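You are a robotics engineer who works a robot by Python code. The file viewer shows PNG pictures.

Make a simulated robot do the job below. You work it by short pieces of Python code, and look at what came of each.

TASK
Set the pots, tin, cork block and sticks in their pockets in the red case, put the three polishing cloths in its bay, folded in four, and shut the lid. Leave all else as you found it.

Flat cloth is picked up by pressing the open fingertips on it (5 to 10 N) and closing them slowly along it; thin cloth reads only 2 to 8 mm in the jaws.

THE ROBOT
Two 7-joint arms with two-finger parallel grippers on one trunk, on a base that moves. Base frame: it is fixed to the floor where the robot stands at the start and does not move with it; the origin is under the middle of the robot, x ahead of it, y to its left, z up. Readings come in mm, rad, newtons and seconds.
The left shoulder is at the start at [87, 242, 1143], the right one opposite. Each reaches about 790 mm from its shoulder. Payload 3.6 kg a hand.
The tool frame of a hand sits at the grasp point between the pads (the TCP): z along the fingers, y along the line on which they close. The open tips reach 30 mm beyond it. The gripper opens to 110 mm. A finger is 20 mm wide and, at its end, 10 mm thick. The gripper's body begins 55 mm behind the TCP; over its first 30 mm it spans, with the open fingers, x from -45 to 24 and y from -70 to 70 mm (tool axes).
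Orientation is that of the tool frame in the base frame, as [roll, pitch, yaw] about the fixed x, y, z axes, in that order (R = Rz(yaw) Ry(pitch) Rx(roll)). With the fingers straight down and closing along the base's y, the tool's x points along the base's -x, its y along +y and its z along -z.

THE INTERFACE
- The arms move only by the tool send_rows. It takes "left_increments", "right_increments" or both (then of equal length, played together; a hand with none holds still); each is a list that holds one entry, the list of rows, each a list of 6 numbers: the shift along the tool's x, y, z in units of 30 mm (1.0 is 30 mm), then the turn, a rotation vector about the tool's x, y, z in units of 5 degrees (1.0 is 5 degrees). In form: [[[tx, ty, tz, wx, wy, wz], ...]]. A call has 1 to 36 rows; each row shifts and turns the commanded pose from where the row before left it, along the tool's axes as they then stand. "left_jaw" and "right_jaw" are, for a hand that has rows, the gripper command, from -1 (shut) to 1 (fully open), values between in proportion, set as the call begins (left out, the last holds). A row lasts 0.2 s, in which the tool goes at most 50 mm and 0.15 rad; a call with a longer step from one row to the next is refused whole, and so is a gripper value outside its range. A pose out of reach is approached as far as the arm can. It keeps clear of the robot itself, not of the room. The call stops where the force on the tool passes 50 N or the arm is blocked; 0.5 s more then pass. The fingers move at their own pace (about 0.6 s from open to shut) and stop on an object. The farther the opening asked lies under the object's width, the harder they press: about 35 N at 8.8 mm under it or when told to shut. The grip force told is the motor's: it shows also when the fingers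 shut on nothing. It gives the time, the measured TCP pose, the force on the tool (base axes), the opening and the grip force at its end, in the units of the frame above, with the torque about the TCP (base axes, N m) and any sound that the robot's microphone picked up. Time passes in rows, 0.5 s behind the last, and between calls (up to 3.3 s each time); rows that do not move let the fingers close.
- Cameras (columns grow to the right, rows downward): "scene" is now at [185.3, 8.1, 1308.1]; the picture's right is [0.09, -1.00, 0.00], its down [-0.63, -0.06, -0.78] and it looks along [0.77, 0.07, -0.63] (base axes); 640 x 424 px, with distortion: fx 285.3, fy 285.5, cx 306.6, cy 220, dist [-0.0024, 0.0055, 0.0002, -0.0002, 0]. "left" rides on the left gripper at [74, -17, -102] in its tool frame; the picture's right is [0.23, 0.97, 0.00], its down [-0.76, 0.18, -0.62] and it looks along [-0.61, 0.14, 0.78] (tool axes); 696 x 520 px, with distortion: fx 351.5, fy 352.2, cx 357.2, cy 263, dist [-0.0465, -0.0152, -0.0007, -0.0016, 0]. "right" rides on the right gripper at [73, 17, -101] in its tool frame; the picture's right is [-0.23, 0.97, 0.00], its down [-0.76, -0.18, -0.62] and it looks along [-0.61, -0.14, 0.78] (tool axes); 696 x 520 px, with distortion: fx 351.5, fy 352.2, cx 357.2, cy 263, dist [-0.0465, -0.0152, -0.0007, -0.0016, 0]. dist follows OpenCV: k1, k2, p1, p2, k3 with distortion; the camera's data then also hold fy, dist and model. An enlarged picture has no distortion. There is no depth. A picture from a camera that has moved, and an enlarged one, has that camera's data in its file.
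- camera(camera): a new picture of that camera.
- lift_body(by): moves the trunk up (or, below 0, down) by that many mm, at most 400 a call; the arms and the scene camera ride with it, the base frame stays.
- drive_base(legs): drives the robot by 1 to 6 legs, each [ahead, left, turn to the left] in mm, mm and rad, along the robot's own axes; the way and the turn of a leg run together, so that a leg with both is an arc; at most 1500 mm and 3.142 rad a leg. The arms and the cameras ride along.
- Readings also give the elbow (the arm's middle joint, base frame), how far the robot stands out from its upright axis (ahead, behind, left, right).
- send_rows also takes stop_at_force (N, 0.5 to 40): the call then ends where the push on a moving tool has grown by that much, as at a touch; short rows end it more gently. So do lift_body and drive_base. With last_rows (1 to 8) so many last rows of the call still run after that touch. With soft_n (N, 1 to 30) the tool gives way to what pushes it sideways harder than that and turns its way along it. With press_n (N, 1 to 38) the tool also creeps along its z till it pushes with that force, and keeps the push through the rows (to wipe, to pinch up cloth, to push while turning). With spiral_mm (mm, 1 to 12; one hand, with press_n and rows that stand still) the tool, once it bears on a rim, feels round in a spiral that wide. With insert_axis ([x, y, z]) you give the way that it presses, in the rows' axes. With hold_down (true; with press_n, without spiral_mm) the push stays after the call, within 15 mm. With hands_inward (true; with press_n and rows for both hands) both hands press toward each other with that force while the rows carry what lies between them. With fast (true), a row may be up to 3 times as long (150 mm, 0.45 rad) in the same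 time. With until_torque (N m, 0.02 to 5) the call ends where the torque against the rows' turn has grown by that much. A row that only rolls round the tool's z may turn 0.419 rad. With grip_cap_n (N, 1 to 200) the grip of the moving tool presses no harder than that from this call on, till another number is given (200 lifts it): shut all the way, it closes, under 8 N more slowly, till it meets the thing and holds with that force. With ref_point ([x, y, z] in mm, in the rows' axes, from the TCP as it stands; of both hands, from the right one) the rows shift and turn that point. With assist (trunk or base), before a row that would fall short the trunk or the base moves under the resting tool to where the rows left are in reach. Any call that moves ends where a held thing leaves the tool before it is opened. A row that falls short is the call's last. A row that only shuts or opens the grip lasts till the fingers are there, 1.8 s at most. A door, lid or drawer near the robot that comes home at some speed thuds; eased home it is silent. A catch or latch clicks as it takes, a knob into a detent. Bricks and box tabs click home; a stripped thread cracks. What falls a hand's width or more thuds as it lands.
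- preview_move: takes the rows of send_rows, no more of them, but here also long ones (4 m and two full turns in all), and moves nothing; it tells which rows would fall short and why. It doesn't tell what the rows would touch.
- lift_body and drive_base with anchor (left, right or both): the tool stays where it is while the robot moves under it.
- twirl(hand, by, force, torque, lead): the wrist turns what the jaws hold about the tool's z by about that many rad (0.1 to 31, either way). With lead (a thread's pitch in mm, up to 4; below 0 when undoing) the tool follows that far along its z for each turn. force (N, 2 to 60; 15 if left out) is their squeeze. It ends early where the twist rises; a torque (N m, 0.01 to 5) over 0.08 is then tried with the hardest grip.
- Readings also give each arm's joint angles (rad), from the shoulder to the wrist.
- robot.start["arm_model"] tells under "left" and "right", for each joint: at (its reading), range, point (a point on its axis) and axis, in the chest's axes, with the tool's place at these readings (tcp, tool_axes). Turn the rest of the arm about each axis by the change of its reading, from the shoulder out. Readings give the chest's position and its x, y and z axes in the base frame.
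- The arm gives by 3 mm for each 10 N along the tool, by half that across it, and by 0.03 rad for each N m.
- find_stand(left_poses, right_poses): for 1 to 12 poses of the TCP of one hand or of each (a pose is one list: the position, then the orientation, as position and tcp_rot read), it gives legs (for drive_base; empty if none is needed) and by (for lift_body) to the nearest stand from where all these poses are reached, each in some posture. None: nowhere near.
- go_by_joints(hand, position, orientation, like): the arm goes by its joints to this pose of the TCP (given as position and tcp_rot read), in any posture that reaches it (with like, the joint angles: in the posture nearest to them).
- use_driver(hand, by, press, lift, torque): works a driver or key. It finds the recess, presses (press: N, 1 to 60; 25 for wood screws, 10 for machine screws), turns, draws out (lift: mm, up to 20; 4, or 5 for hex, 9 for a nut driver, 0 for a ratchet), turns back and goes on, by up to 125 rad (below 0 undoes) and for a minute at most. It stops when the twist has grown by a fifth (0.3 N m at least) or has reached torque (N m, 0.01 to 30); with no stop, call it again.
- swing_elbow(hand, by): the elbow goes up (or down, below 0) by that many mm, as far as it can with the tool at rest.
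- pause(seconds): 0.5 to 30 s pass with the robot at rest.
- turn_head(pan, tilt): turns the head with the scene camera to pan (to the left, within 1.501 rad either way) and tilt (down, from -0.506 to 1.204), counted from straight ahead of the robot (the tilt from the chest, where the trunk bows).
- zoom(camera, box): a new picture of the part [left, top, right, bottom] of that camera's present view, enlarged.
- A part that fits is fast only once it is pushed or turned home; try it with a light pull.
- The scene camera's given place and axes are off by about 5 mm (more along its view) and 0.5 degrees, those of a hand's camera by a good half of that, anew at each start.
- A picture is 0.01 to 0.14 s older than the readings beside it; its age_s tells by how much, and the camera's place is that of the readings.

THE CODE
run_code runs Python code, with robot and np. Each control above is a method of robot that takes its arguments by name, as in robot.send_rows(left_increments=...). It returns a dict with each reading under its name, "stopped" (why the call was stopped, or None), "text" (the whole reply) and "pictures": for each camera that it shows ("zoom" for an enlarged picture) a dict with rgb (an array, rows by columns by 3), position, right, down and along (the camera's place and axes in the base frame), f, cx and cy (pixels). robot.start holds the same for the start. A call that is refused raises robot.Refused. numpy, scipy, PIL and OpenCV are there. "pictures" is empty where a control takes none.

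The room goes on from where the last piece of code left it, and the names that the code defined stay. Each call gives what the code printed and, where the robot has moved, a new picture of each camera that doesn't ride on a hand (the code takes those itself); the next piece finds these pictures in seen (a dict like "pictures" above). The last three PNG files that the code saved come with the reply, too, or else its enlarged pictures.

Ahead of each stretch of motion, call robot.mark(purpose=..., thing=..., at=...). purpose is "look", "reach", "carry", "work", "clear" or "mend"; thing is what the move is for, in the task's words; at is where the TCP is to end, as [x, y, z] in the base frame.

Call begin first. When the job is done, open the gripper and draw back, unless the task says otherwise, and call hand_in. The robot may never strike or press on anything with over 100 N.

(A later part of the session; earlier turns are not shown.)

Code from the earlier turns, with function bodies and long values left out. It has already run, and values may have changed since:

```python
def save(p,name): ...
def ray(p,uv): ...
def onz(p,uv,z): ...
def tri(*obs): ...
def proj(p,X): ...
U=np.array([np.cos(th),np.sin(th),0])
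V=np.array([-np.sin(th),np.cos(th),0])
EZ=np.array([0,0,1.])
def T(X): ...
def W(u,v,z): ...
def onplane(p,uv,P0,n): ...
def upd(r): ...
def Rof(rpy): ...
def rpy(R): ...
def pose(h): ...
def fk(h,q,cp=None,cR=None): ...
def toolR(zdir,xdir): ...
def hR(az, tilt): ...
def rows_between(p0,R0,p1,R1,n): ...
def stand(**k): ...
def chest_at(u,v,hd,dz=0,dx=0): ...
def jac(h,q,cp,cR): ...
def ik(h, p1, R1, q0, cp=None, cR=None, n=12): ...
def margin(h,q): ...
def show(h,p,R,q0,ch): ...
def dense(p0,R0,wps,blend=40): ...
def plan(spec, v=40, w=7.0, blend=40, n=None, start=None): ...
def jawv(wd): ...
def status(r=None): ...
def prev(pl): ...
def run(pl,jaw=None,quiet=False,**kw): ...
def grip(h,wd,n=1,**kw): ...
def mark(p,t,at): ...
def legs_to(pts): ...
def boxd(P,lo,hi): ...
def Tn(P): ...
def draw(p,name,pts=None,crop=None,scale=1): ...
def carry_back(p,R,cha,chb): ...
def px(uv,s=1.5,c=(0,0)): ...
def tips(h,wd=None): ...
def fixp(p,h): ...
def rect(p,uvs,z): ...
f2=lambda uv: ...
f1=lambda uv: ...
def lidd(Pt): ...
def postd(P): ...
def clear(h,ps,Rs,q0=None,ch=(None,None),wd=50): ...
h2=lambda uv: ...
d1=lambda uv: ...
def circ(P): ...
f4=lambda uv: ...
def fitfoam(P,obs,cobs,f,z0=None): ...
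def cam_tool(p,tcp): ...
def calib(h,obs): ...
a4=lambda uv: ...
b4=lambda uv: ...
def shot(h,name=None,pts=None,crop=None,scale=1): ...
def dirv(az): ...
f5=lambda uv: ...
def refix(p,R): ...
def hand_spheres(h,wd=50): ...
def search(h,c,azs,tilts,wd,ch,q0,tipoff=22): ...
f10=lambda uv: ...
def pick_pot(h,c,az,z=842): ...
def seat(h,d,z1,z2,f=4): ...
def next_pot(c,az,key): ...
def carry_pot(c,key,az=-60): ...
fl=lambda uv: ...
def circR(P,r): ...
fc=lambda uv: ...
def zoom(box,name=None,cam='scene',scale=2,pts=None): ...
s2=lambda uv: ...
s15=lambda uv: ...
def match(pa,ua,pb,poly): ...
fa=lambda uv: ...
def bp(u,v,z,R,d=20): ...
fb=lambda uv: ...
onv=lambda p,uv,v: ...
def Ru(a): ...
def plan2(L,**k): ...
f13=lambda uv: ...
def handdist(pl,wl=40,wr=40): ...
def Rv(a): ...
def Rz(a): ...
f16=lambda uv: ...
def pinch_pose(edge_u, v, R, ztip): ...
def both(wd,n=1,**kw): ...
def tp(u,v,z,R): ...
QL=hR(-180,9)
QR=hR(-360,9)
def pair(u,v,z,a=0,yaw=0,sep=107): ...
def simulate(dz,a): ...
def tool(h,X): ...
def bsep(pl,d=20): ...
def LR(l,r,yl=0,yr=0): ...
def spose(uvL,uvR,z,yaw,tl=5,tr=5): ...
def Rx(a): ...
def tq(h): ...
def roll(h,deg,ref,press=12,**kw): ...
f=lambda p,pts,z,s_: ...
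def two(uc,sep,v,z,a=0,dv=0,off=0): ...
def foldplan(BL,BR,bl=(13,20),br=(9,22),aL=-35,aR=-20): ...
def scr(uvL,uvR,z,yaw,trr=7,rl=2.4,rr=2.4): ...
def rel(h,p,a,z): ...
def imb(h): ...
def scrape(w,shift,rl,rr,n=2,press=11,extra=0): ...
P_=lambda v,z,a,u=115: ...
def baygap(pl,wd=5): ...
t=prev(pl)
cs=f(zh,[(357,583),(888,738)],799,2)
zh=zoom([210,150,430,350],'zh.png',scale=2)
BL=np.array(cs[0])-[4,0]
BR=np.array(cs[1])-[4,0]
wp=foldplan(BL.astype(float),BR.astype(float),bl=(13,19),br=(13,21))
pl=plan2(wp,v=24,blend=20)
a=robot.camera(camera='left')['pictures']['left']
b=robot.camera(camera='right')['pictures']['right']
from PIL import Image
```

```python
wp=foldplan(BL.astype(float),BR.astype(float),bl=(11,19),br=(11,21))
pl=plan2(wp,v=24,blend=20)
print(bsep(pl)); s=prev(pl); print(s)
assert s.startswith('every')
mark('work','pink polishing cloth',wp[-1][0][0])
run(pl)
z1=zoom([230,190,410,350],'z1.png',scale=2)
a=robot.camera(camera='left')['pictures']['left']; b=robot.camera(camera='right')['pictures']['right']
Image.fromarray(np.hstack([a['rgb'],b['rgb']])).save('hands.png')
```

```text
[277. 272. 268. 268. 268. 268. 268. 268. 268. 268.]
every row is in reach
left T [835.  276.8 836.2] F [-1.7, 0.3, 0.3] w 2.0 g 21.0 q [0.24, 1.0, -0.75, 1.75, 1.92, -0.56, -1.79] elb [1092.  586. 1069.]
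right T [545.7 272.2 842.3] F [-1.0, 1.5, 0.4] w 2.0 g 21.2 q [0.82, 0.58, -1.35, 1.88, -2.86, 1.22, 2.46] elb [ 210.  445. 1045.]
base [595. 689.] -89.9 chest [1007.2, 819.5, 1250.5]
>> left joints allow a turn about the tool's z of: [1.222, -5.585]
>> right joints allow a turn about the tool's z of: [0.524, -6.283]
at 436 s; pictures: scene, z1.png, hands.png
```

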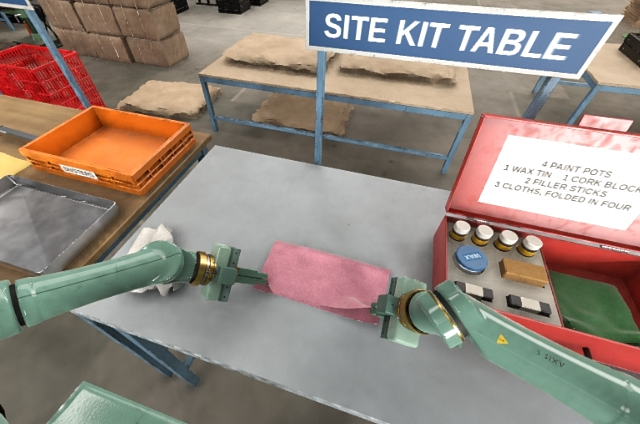

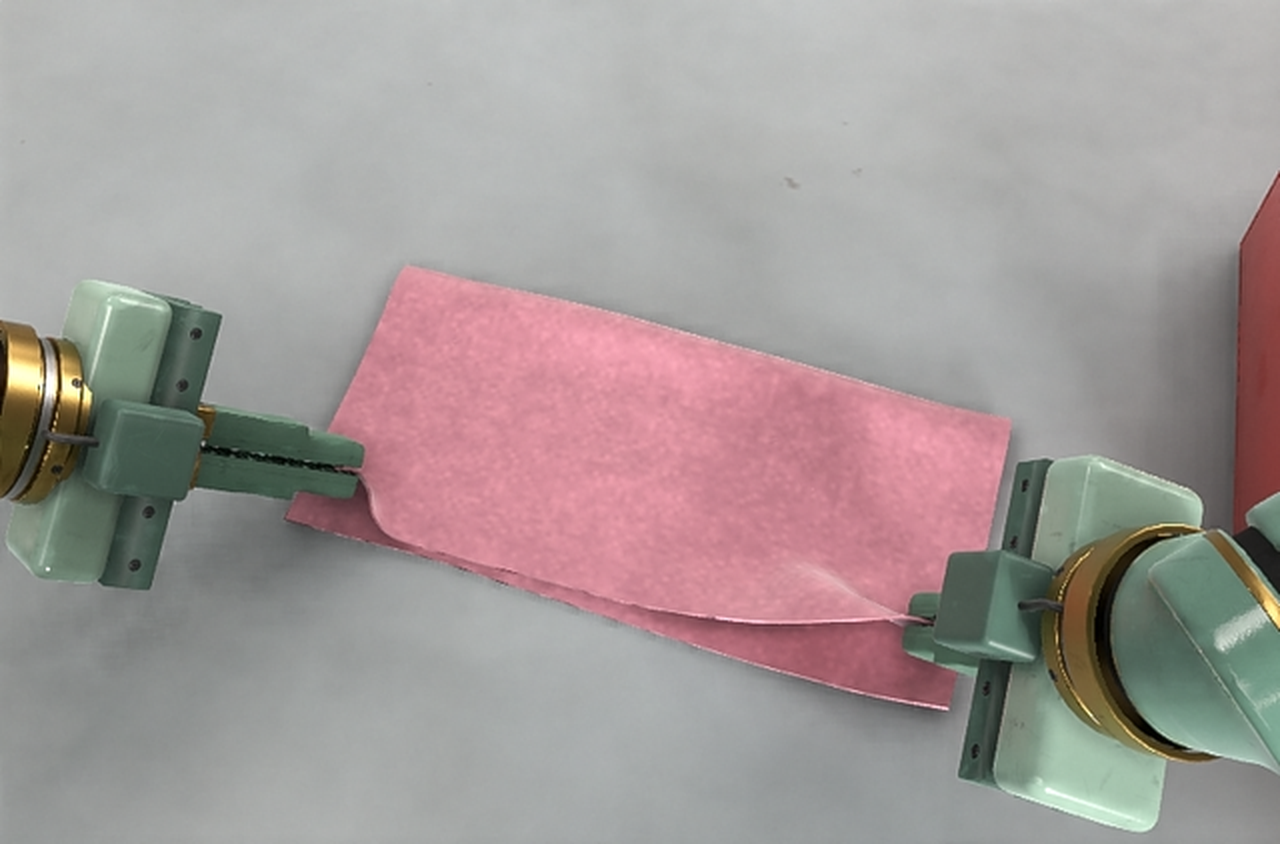

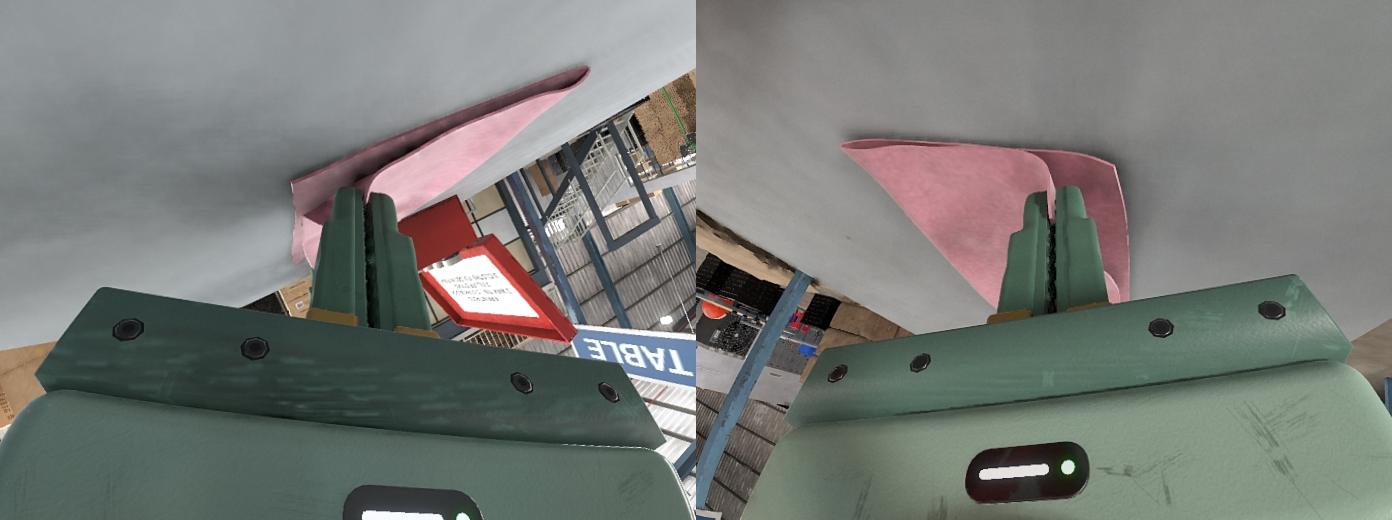

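```python
print(f(z1,[(287,518),(500,583),(650,632),(948,709)],799,2))
for z in (802,808,815): print(z,f(z1,[(400,540),(500,570),(650,608),(750,623),(405,266),(1010,420)],z,2))
```

```text
[[836, 289], [737, 289], [670, 291], [547, 287]]
802 [[784, 285], [738, 285], [673, 283], [631, 276], [837, 146], [539, 145]]
808 [[782, 288], [737, 288], [672, 285], [631, 279], [834, 150], [540, 149]]
815 [[780, 291], [736, 291], [671, 288], [631, 282], [832, 155], [541, 154]]
at 436 s; pictures: none, as the robot has not moved
```

```python
wl=[(pose('left')[0]-pose('left')[1][:,2]*45,pose('left')[1]),(W(850,300,950),hR(-150,22))]
wr=[(pose('right')[0]-pose('right')[1][:,2]*45,pose('right')[1]),(W(510,190,950),hR(-320,8))]
pl=plan({'left':wl,'right':wr},v=30,blend=25)
s=prev(pl); print(s)
for h in pl: clear(h,pl[h]['p'],pl[h]['R'],wd=20)
assert s.startswith('every')
mark('clear','pink polishing cloth',wl[-1][0])
both(18,1)
run(pl)
z1=zoom([230,190,410,350],'z1.png',scale=2)
```

```text
every row is in reach
left lid/hand 454 lid/arm 563 case 372 table 9 post 499 | J4 margin 0.33 err 0
right lid/hand 162 lid/arm 199 case 57 table 13 post 313 | J5 margin 0.00 err 0
left T [850.  300.7 949.8] F [-1.2, 0.1, 0.3] w 17.8 g 0.1 q [0.68, 1.17, -0.88, 2.19, 1.61, -1.39, 0.22] elb [1119.  540. 1141.]
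right T [509.2 190.2 949.7] F [-0.4, 0.7, 0.5] w 18.2 g 0.0 q [1.4, 0.42, -1.52, 1.44, -2.2, 1.72, 1.36] elb [ 257.  345. 1171.]
base [595. 689.] -89.9 chest [1007.1, 819.6, 1250.4]
>> left joints allow a turn about the tool's z of: [3.142, -2.793]
>> right joints allow a turn about the tool's z of: [1.92, -4.363]
at 439 s; pictures: scene, z1.png
```

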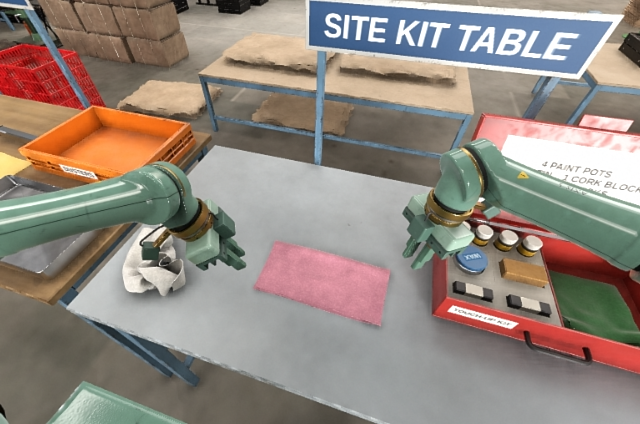

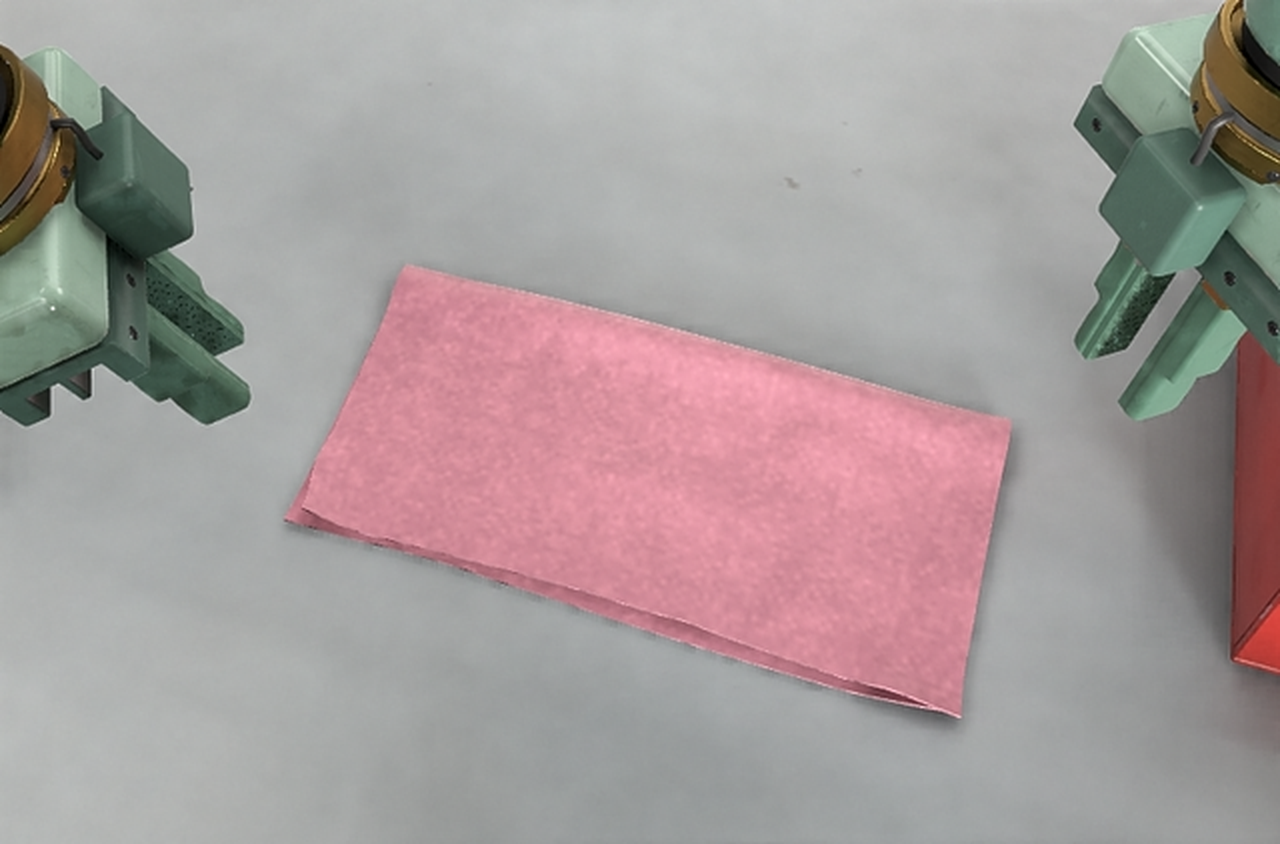

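```python
for z in (800,803,808): print(z,f(z1,[(962,717),(985,570),(1011,421),(285,519),(304,509),(403,265)],z,2))
z2=zoom([340,250,410,335],'z2.png',scale=2)
zr=zoom([150,0,560,300],'zr.png',cam='right',scale=2)
```

```text
800 [[541, 288], [541, 222], [538, 144], [836, 290], [830, 283], [838, 144]]
803 [[542, 290], [541, 224], [539, 146], [835, 291], [829, 284], [837, 146]]
808 [[542, 292], [542, 226], [539, 150], [833, 293], [827, 286], [835, 150]]
at 439 s; pictures: z2.png, zr.png
```

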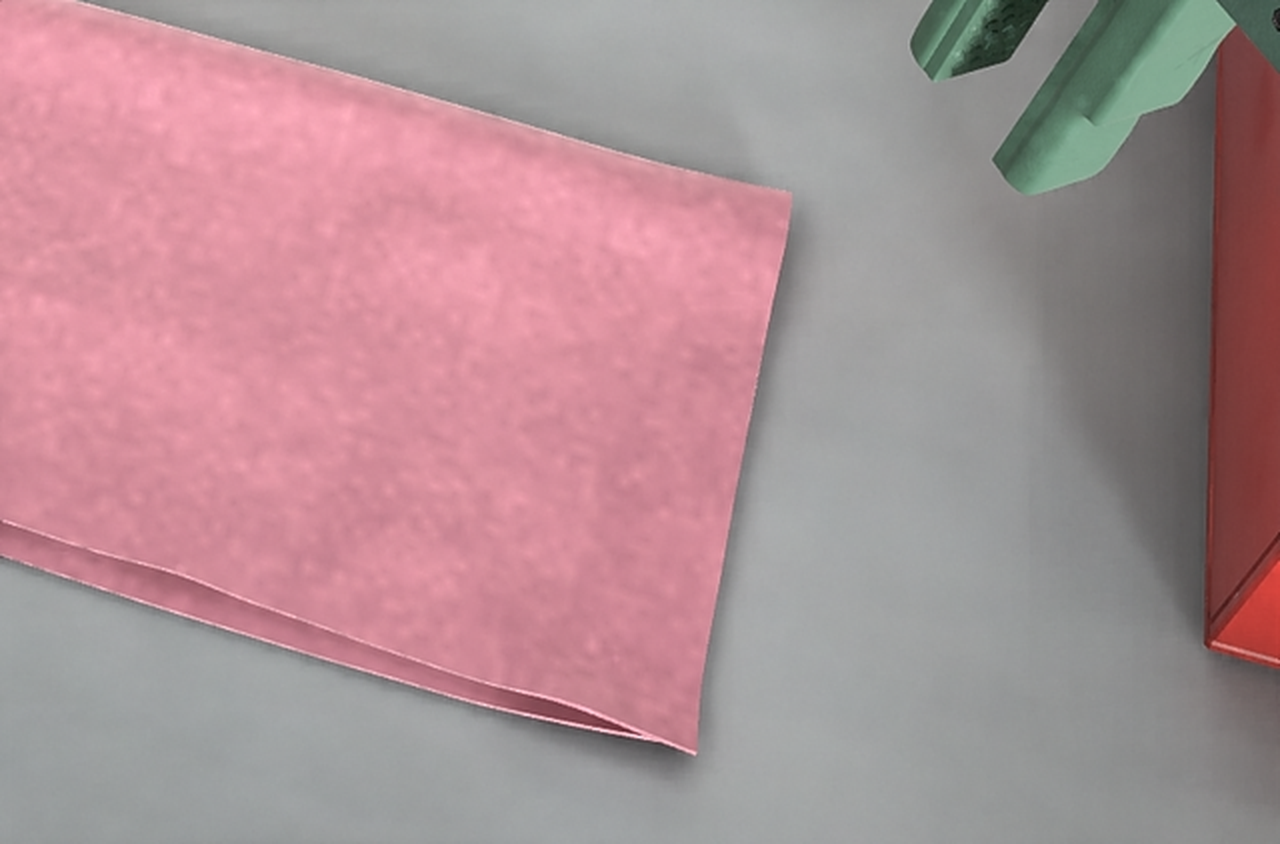

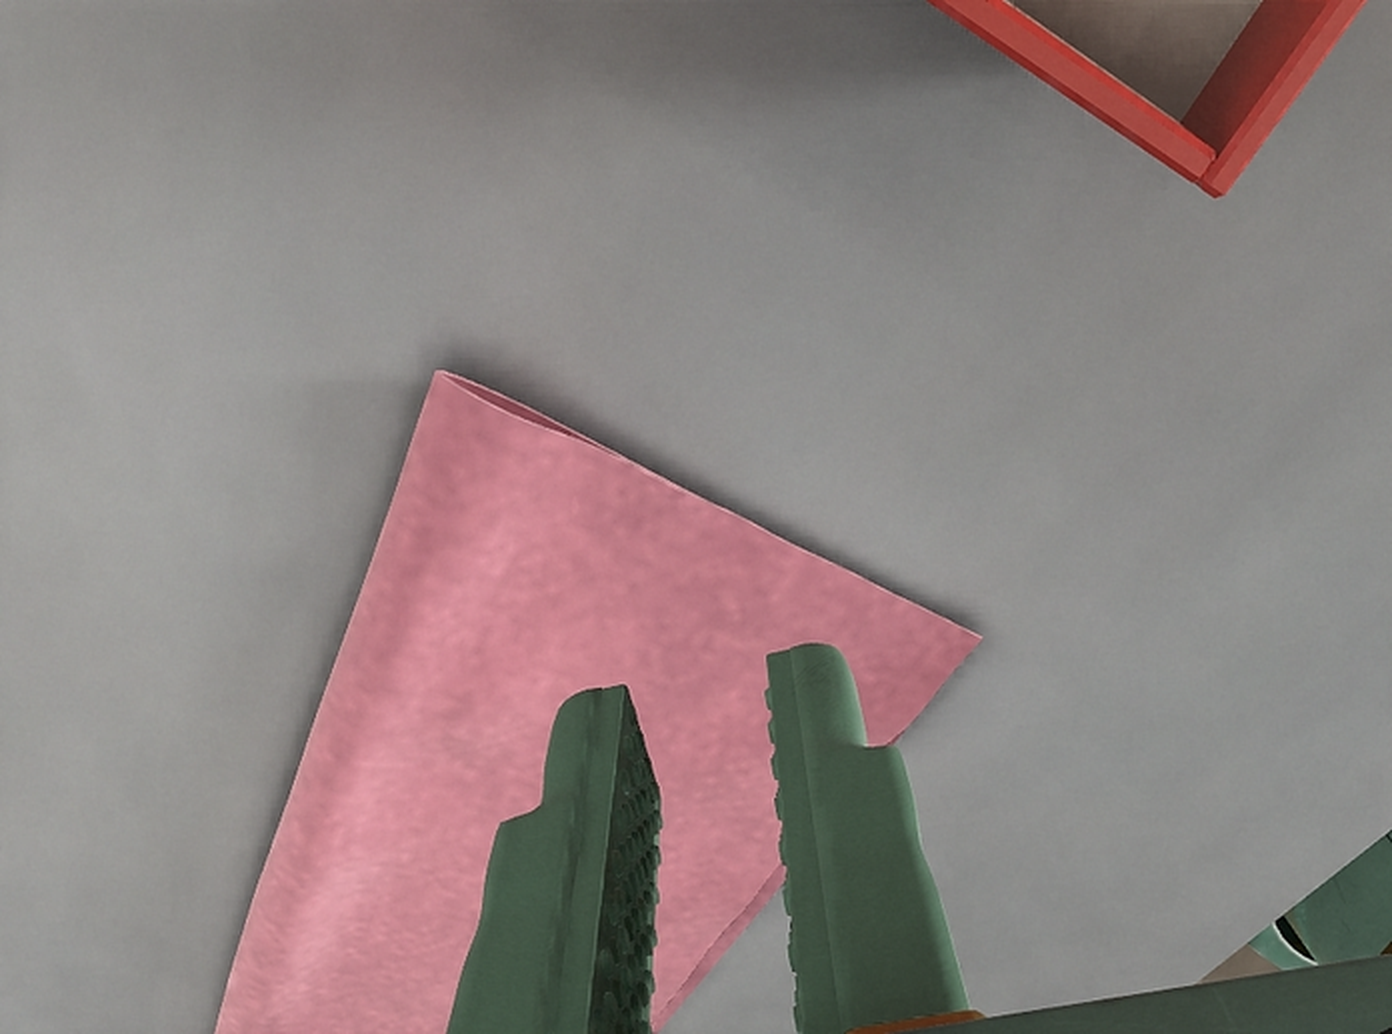

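```python
print([T(onz(zr,px(a,2),z)).round(1) for a,z in [((438,372),804),((981,637),802)]])
gl,gr=scr((556,267),(552.5,161),816,-1.5)
wl=[(gl[0]+EZ*55+V*20+U*20,gl[1]),gl]; wr=[(gr[0]+EZ*55,gr[1]),gr]
pl=plan({'left':wl,'right':wr},v=36,blend=30)
print(prev(pl),len(pl['left']['rows']))
for h in pl: clear(h,pl[h]['p'],pl[h]['R'],wd=44)
try: print(handdist(pl))
except Exception as e: print(e)
```

```text
[array([532.2, 144.5, 804. ]), array([535.2, 286.8, 802. ])]
every row is in reach 12
left lid/hand 248 lid/arm 270 case 58 table 19 post 419 | J4 margin 0.31 err 0
right lid/hand 93 lid/arm 153 case 48 table 18 post 273 | J2 margin 0.47 err 0
13
at 439 s; pictures: scene
```

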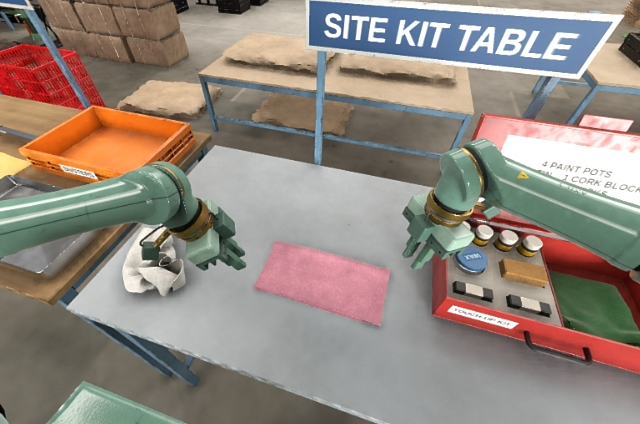

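```python
gl,gr=scr((554,266),(550,160),816,-1.5)
wl=[(gl[0]+EZ*55+V*20+U*20,gl[1]),gl]; wr=[(gr[0]+EZ*55,gr[1]),gr]
pl=plan({'left':wl,'right':wr},v=36,blend=30)
s=prev(pl); assert s.startswith('every')
mark('reach','pink polishing cloth',gl[0])
run(pl,jaw={'left':44,'right':44})
zl=zoom([200,60,520,300],'zl.png',cam='left',scale=1)
zr=zoom([200,60,520,300],'zr.png',cam='right',scale=1)
```

```text
left T [552.5 265.9 845.9] F [-0.1, 0.0, 0.9] w 43.9 g 0.0 q [1.01, -0.01, -1.38, 1.27, 1.5, -1.93, 1.83] elb [ 808.  383. 1062.]
right T [548.  156.1 844.8] F [-0.2, 0.3, 0.8] w 43.9 g 0.1 q [1.31, 0.06, -1.68, 0.82, -2.08, 1.53, 0.35] elb [ 366.  340. 1135.]
base [595. 689.] -89.9 chest [1007.2, 819.3, 1250.5]
>> left joints allow a turn about the tool's z of: [4.712, -1.222]
>> right joints allow a turn about the tool's z of: [2.793, -3.316]
at 442 s; pictures: scene, zl.png, zr.png
```

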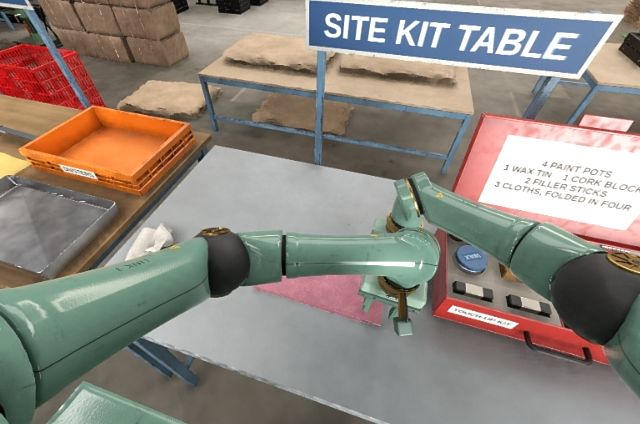

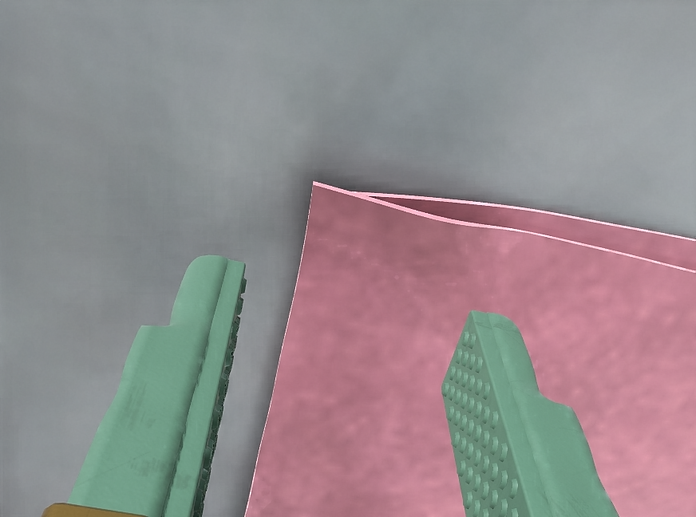

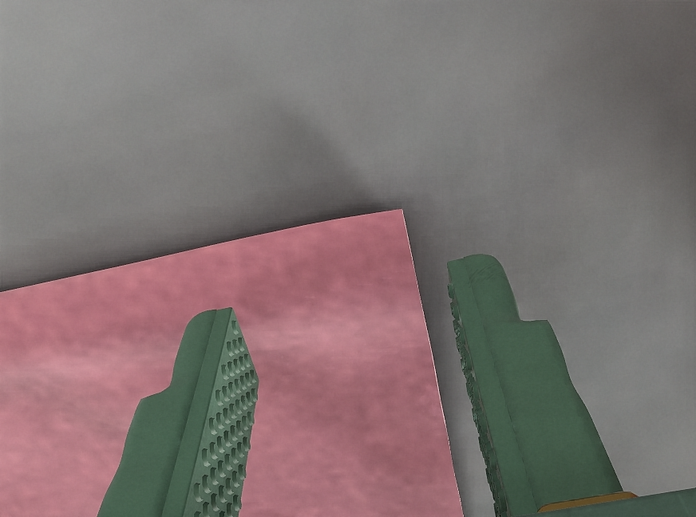

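```python
d2=lambda a:(a[0]*2,a[1]*2)
import inspect
dflt=inspect.signature(px).parameters
print(dflt)
for z in (800,804):
    print('L',z,[rel('left',zl,d2(a),z) for a in [(314,183),(295,290),(270,400),(247,510),(420,196)]])
for z in (803,808):
    print('R',z,[rel('right',zr,d2(a),z) for a in [(402,209),(420,310),(440,400),(462,510),(250,238)]])
```

```text
OrderedDict({'uv': <Parameter "uv">, 's': <Parameter "s=1.5">, 'c': <Parameter "c=(0, 0)">})
L 800 [[14.0, 13.4], [-22.2, 18.2], [-72.8, 22.7], [-145.0, 30.1], [16.7, 44.5]]
L 804 [[15.6, 12.4], [-19.6, 17.0], [-68.8, 21.4], [-139.0, 28.6], [18.2, 42.6]]
R 803 [[-5.0, 40.9], [-47.8, 45.4], [-102.0, 52.5], [-205.5, 64.9], [-5.1, -4.5]]
R 808 [[-1.4, 40.2], [-42.6, 44.5], [-94.9, 51.4], [-194.6, 63.3], [-1.5, -3.6]]
at 442 s; pictures: none, as the robot has not moved
```

```python
d2=lambda a:((a[0]+.5)*1.5-.5,(a[1]+.5)*1.5-.5)
for z in (800,804):
    print('L',z,[rel('left',zl,d2(a),z) for a in [(314,183),(295,290),(270,400),(247,510),(420,196)]])
for z in (803,808):
    print('R',z,[rel('right',zr,d2(a),z) for a in [(402,209),(420,310),(440,400),(462,510),(250,238)]])
```

```text
L 800 [[21.8, -10.6], [-1.9, -9.8], [-32.0, -10.1], [-69.7, -9.9], [23.8, 10.7]]
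L 804 [[23.2, -11.0], [0.2, -10.2], [-29.1, -10.4], [-65.8, -10.3], [25.2, 9.8]]
R 803 [[17.9, 15.3], [-7.6, 15.1], [-36.3, 15.9], [-82.2, 16.5], [18.5, -16.7]]
R 808 [[20.6, 15.5], [-3.9, 15.3], [-31.6, 16.1], [-75.8, 16.6], [21.3, -15.4]]
at 442 s; pictures: none, as the robot has not moved
```

```python
print('L pads',rel('left',zl,d2((245,264)),815),rel('left',zl,d2((470,311)),817))
print('R pads',rel('right',zr,d2((448,264)),816),rel('right',zr,d2((232,308)),818))
```

```text
L pads [9.2, -21.5] [9.5, 23.3]
R pads [11.6, 22.6] [12.5, -21.1]
at 442 s; pictures: none, as the robot has not moved
```

```python
T0={h:tq(h) for h in('left','right')}
gl2,gr2=scr((559.5,266),(552,158),800,-1.5)
pl=plan({'left':[(gl2[0]+EZ*8,gl2[1]),gl2],'right':[(gr2[0]+EZ*8,gr2[1]),gr2]},n=3,blend=4)
s=prev(pl); assert s.startswith('every')
mark('reach','pink polishing cloth',gl2[0])
run(pl,quiet=True)
print(imb('left'),imb('right'))
r=upd(robot.send_rows(left_increments=[[[0]*6]*2],right_increments=[[[0]*6]*2],press_n=11))
print(imb('left'),imb('right')); status(r)
zl=zoom([200,60,520,300],'zl.png',cam='left',scale=1)
zr=zoom([200,60,520,300],'zr.png',cam='right',scale=1)
```

```text
(-0.036, 0.2) (-0.037, 0.4)
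(-0.049, -9.6) (-0.477, -12.8)
left T [558.4 265.3 828. ] F [-0.4, -0.4, 10.5] w 43.9 g 0.6 q [0.98, -0.01, -1.38, 1.24, 1.45, -1.87, 1.77] elb [ 809.  389. 1055.]
right T [551.2 155.3 827.4] F [-0.6, 0.0, 13.7] w 43.9 g 0.3 q [1.27, 0.02, -1.68, 0.73, -2.08, 1.49, 0.32] elb [ 380.  345. 1125.]
base [595. 689.] -89.9 chest [1006.9, 821.0, 1250.8]
>> left joints allow a turn about the tool's z of: [4.712, -1.222]
>> right joints allow a turn about the tool's z of: [2.793, -3.316]
at 444 s; pictures: scene, zl.png, zr.png
```

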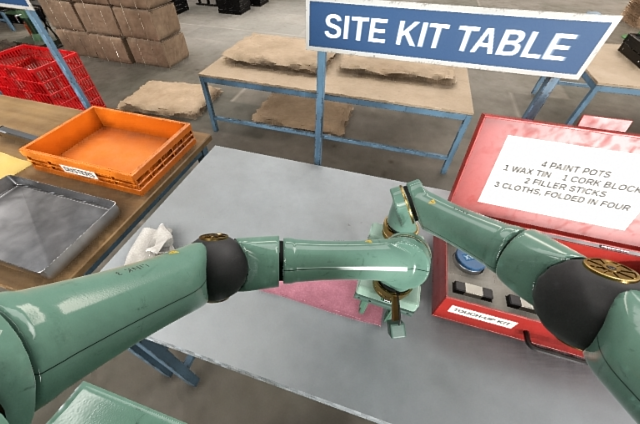

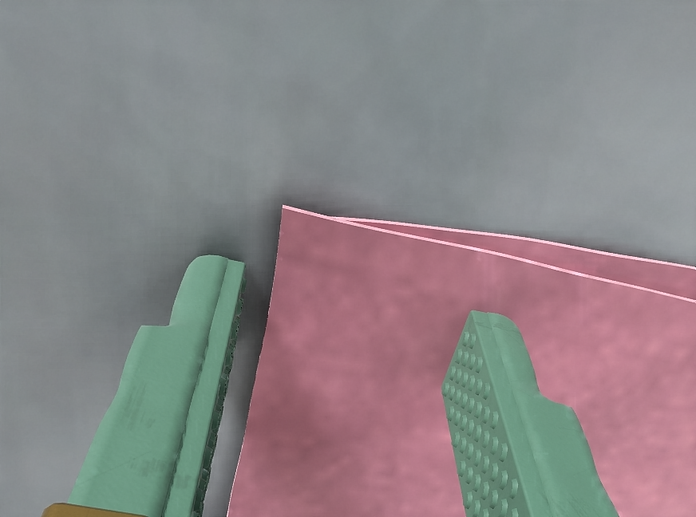

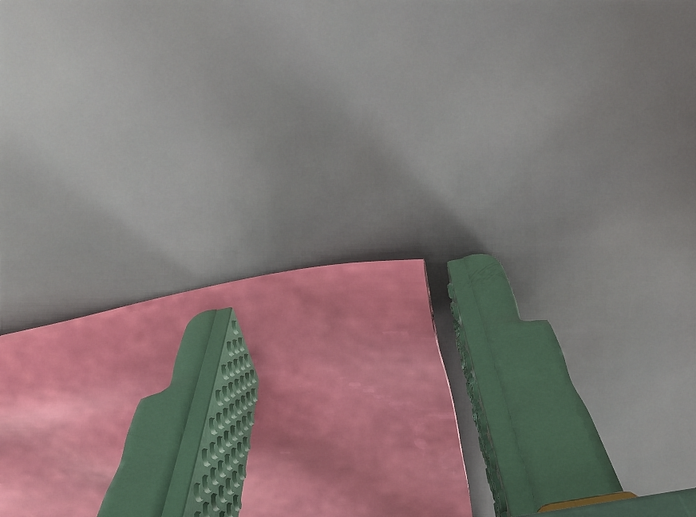

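```python
mark('work','pink polishing cloth',pose('left')[0])
scrape(29,6.5,0.8,-0.55)
zl=zoom([200,60,520,300],'zl.png',cam='left',scale=1)
zr=zoom([200,60,520,300],'zr.png',cam='right',scale=1)
```

```text
w 20.1 26.7 (-0.173, -10.0) (0.127, -8.7) [np.float64(3.3), np.float64(-1.97)] None
at 446 s; pictures: scene, zl.png, zr.png
```

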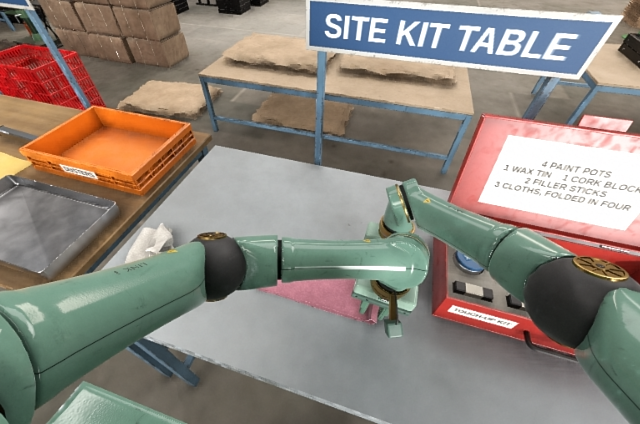

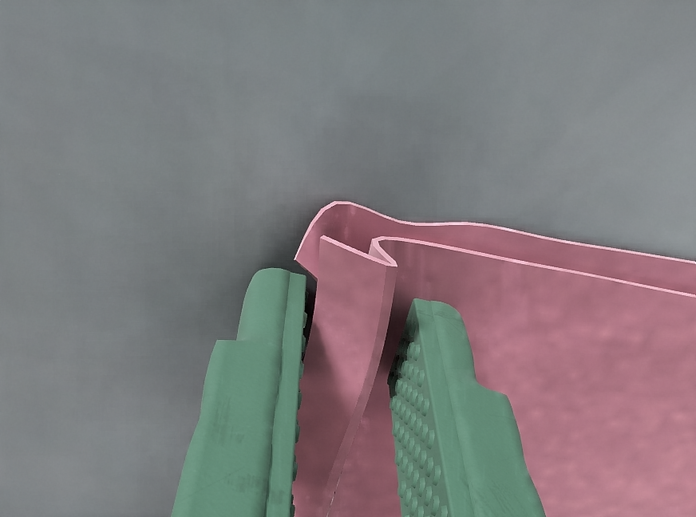

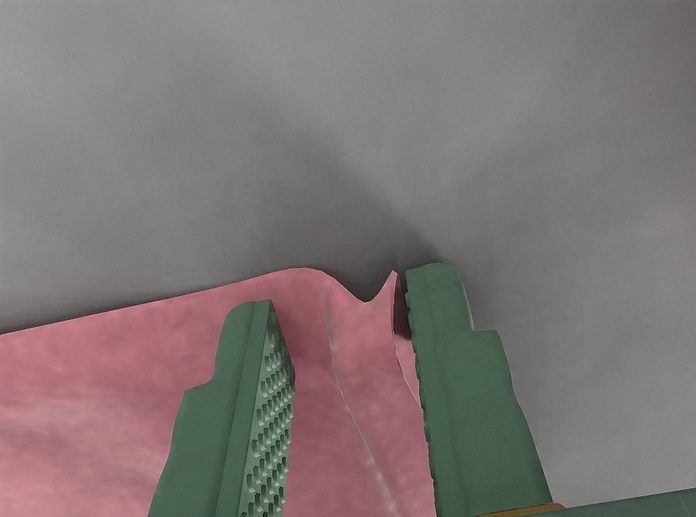

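```python
scrape(0,7.5,2.2,2.0,n=3,press=9,extra=2)
both(0,1,grip_cap_n=25); status()
zl=zoom([200,60,520,300],'zl.png',cam='left',scale=1)
zr=zoom([200,60,520,300],'zr.png',cam='right',scale=1)
```

```text
w 13.9 8.2 (-0.037, -9.0) (0.078, -7.6) [np.float64(5.31), np.float64(-3.73)] None
left T [569.6 265.3 828.3] F [-0.3, 0.3, 9.8] w 12.2 g 20.1 q [0.99, 0.0, -1.4, 1.25, 1.47, -1.93, 1.81] elb [ 812.  387. 1057.]
right T [566.  155.3 827.5] F [-0.7, 2.8, 8.4] w 3.3 g 21.5 q [1.26, -0.01, -1.66, 0.7, -2.06, 1.47, 0.33] elb [ 388.  347. 1124.]
base [595. 689.] -89.8 chest [1007.0, 820.8, 1250.4]
at 448 s; pictures: scene, zl.png, zr.png
```

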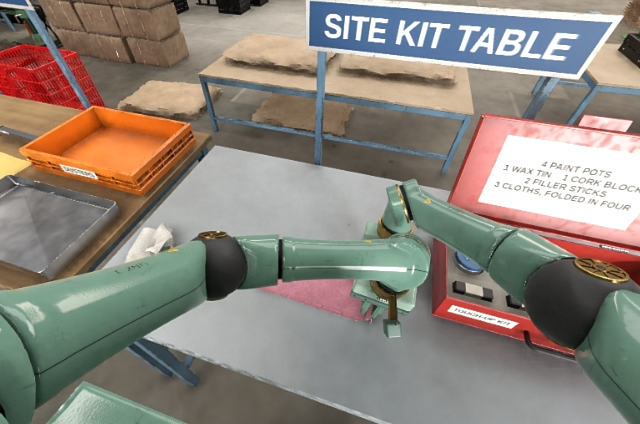

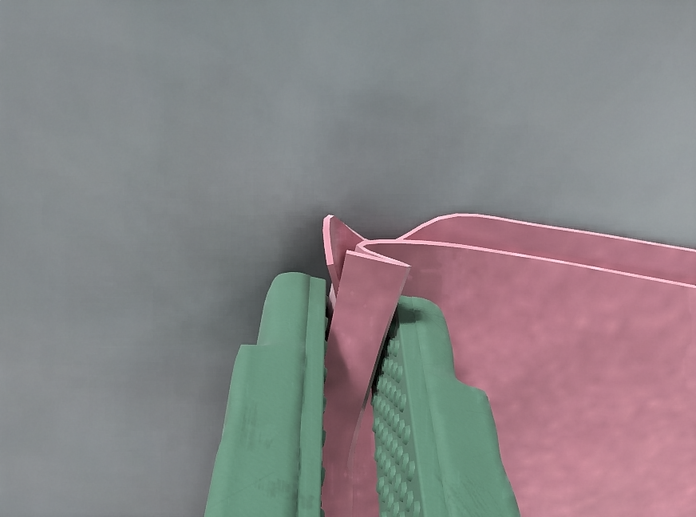

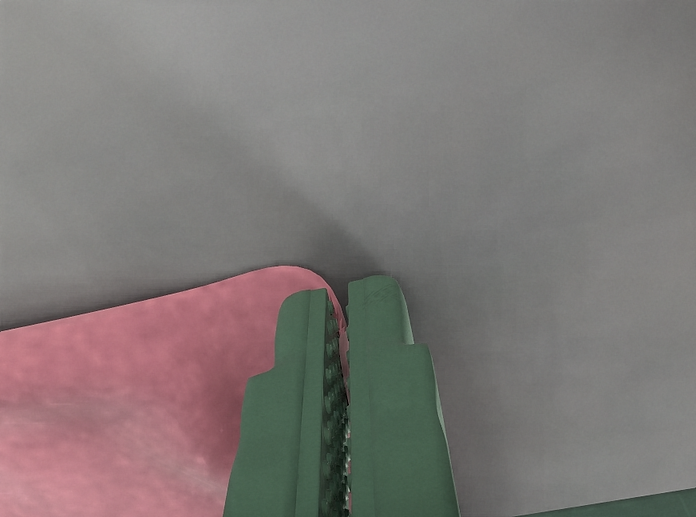

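```python
tipL=T(pose('left')[0]+pose('left')[1][:,2]*30); tipR=T(pose('right')[0]+pose('right')[1][:,2]*30); print(tipL.round(1),tipR.round(1))
SEP=106
c=(tipL+tipR)/2
g=pair(c[0]+8,c[1],855,0,88,SEP)
pl=plan2([g],v=20)
s=prev(pl); print(s,len(pl['left']['rows']),handdist(pl,12,5)); assert s.startswith('every')
mark('carry','pink polishing cloth',g[0][0])
run(pl)
zl=zoom([150,0,570,320],'zl.png',cam='left',scale=1)
zr=zoom([150,0,570,320],'zr.png',cam='right',scale=1)
```

```text
[572.5 265.1 798.4] [568.2 158.6 797.8]
every row is in reach 4 12
left T [582.  269.3 881.2] F [0.1, -2.7, 0.4] w 12.2 g 19.6 q [1.02, 0.16, -1.39, 1.61, 1.43, -1.97, 1.97] elb [ 861.  381. 1065.]
right T [576.1 154.  881.4] F [-1.0, 3.4, 0.0] w 3.3 g 22.1 q [1.38, -0.04, -1.72, 0.72, -2.05, 1.66, 0.3] elb [ 399.  336. 1157.]
base [595. 689.] -89.9 chest [1007.4, 819.4, 1250.3]
>> left joints allow a turn about the tool's z of: [4.887, -1.047]
>> right joints allow a turn about the tool's z of: [2.793, -3.316]
at 450 s; pictures: scene, zl.png, zr.png
```

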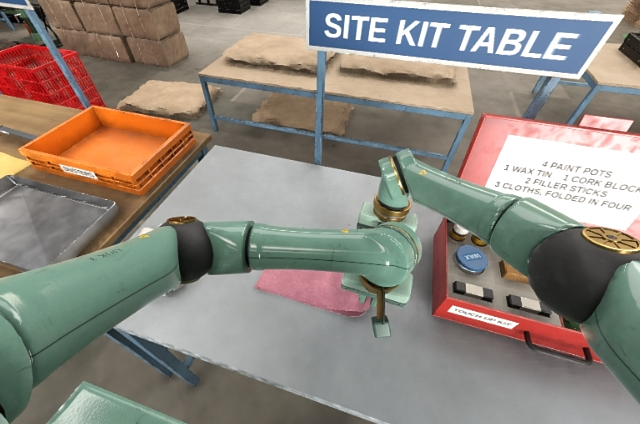

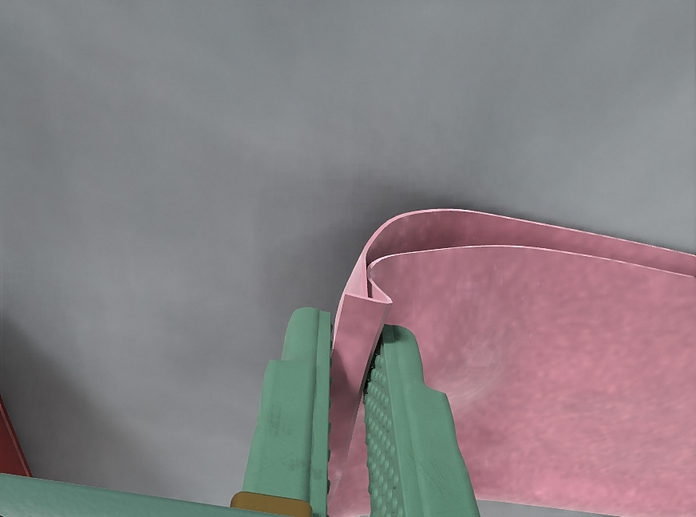

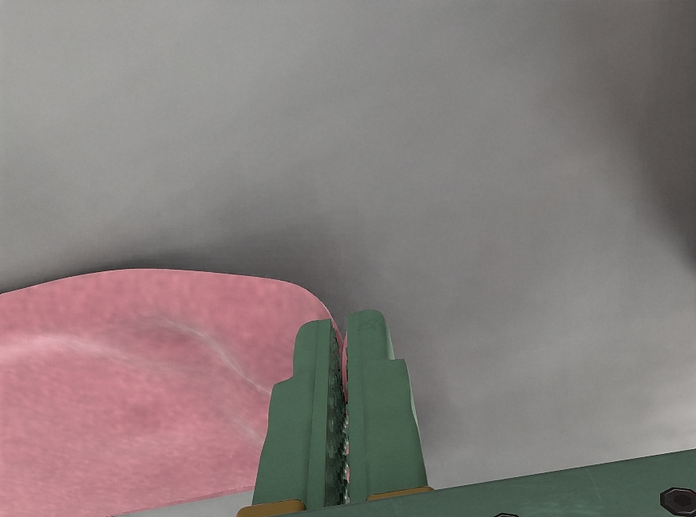

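```python
SEP=104
L=[pair(595,222,980,0,75,104),pair(560,255,1105,0,40,106),pair(470,278,1170,5,0,104)]
pl=plan2(L,v=36,blend=50)
s=prev(pl); print(s,len(pl['left']['rows']),handdist(pl,12,5),bsep(pl,25)); assert s.startswith('every')
for h in pl: clear(h,pl[h]['p'],pl[h]['R'],wd=10)
mark('carry','pink polishing cloth',L[-1][0][0])
run(pl)
z1=zoom([250,60,600,400],'z1.png',scale=2)
```

```text
every row is in reach 16 36 [107. 107. 106. 105. 104. 103. 101. 101. 102. 102. 101. 101. 100. 100.
 101. 104. 106.]
left lid/hand 280 lid/arm 321 case 106 table 55 post 399 | J5 margin 0.29 err 0
right lid/hand 117 lid/arm 171 case 92 table 55 post 251 | J2 margin 0.35 err 0
left T [ 526.6  276.7 1199. ] F [-0.4, 0.3, 0.4] w 11.6 g 20.3 q [1.66, -0.02, -1.1, 1.46, 2.53, -2.42, 0.85] elb [ 810.  321. 1258.]
right T [ 410.5  275.4 1198.5] F [-0.1, 0.8, 0.7] w 3.3 g 21.7 q [1.8, 0.82, -1.29, 1.9, -2.0, 2.23, 1.94] elb [ 148.  401. 1288.]
base [595. 689.] -89.9 chest [1007.1, 819.4, 1250.3]
>> left joints allow a turn about the tool's z of: [4.189, -2.967]
>> right joints allow a turn about the tool's z of: [1.396, -4.887]
at 454 s; pictures: scene, z1.png
```

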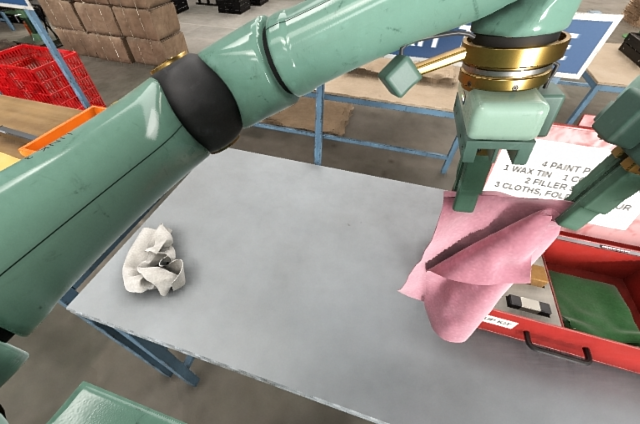

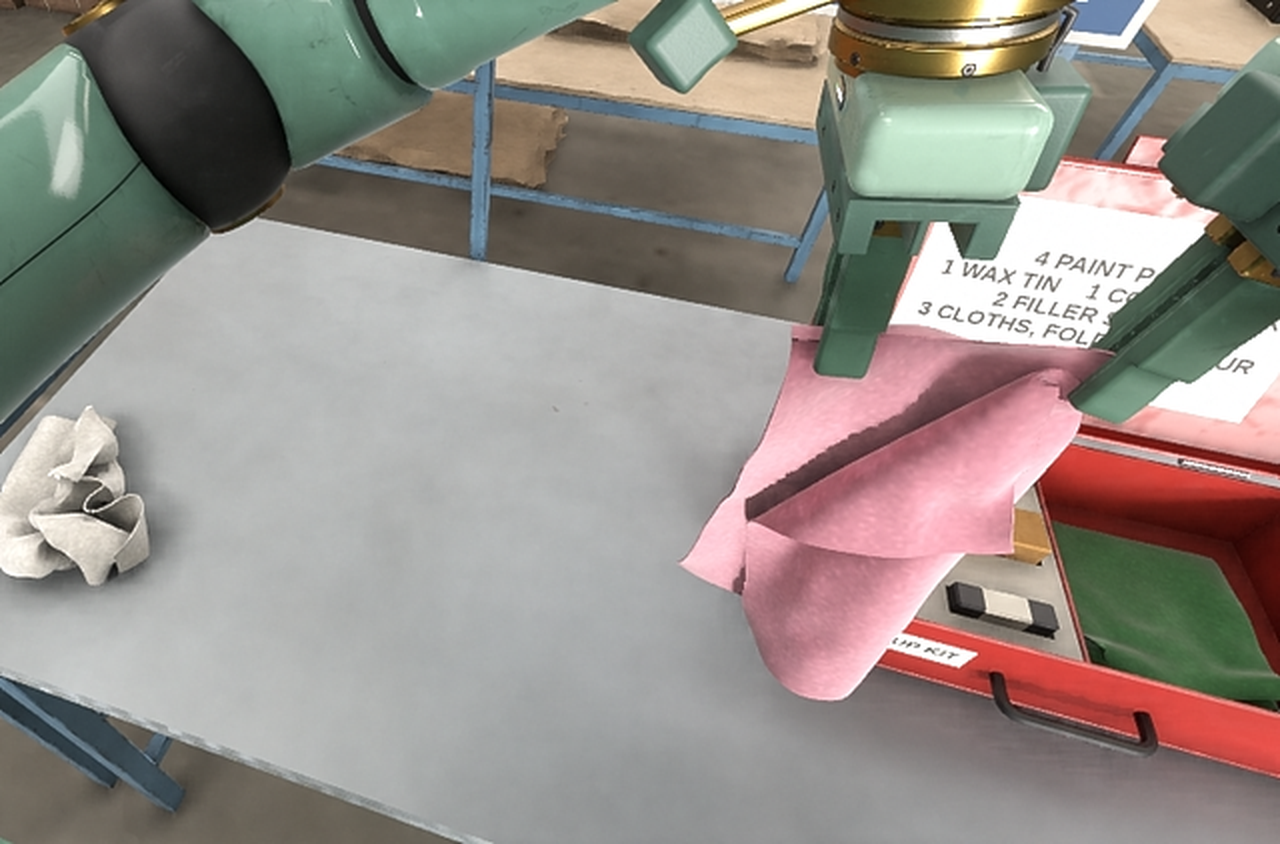

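```python
status()
zl=zoom([150,0,570,320],'zl.png',cam='left',scale=1)
zr=zoom([150,0,570,320],'zr.png',cam='right',scale=1)
z2=zoom([420,160,520,230],'z2.png',scale=1.5)
print([np.round(x,2).tolist() for x in (np.array([U,V,EZ])@QL,np.array([U,V,EZ])@QR)])
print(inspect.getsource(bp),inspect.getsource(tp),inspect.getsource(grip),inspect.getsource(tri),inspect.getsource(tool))
```

```text
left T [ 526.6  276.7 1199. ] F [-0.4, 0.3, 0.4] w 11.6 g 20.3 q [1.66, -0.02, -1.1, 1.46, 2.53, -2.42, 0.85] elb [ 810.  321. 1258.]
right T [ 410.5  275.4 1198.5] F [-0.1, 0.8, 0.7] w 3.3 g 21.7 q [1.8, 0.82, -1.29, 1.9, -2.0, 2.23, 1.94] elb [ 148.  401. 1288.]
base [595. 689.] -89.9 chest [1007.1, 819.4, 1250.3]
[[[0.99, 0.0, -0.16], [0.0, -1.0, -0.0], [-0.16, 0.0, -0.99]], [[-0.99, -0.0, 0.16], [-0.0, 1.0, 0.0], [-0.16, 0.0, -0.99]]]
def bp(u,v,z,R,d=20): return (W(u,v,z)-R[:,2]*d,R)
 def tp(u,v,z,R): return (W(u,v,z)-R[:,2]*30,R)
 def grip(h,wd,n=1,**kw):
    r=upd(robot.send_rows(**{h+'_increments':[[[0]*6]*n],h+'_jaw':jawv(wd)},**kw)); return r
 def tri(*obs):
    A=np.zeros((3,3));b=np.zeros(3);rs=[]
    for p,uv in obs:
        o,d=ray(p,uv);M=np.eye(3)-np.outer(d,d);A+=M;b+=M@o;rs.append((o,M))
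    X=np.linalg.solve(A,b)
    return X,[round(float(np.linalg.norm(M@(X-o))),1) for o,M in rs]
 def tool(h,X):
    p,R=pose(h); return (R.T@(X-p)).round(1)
at 455 s; pictures: zl.png, zr.png, z2.png
```

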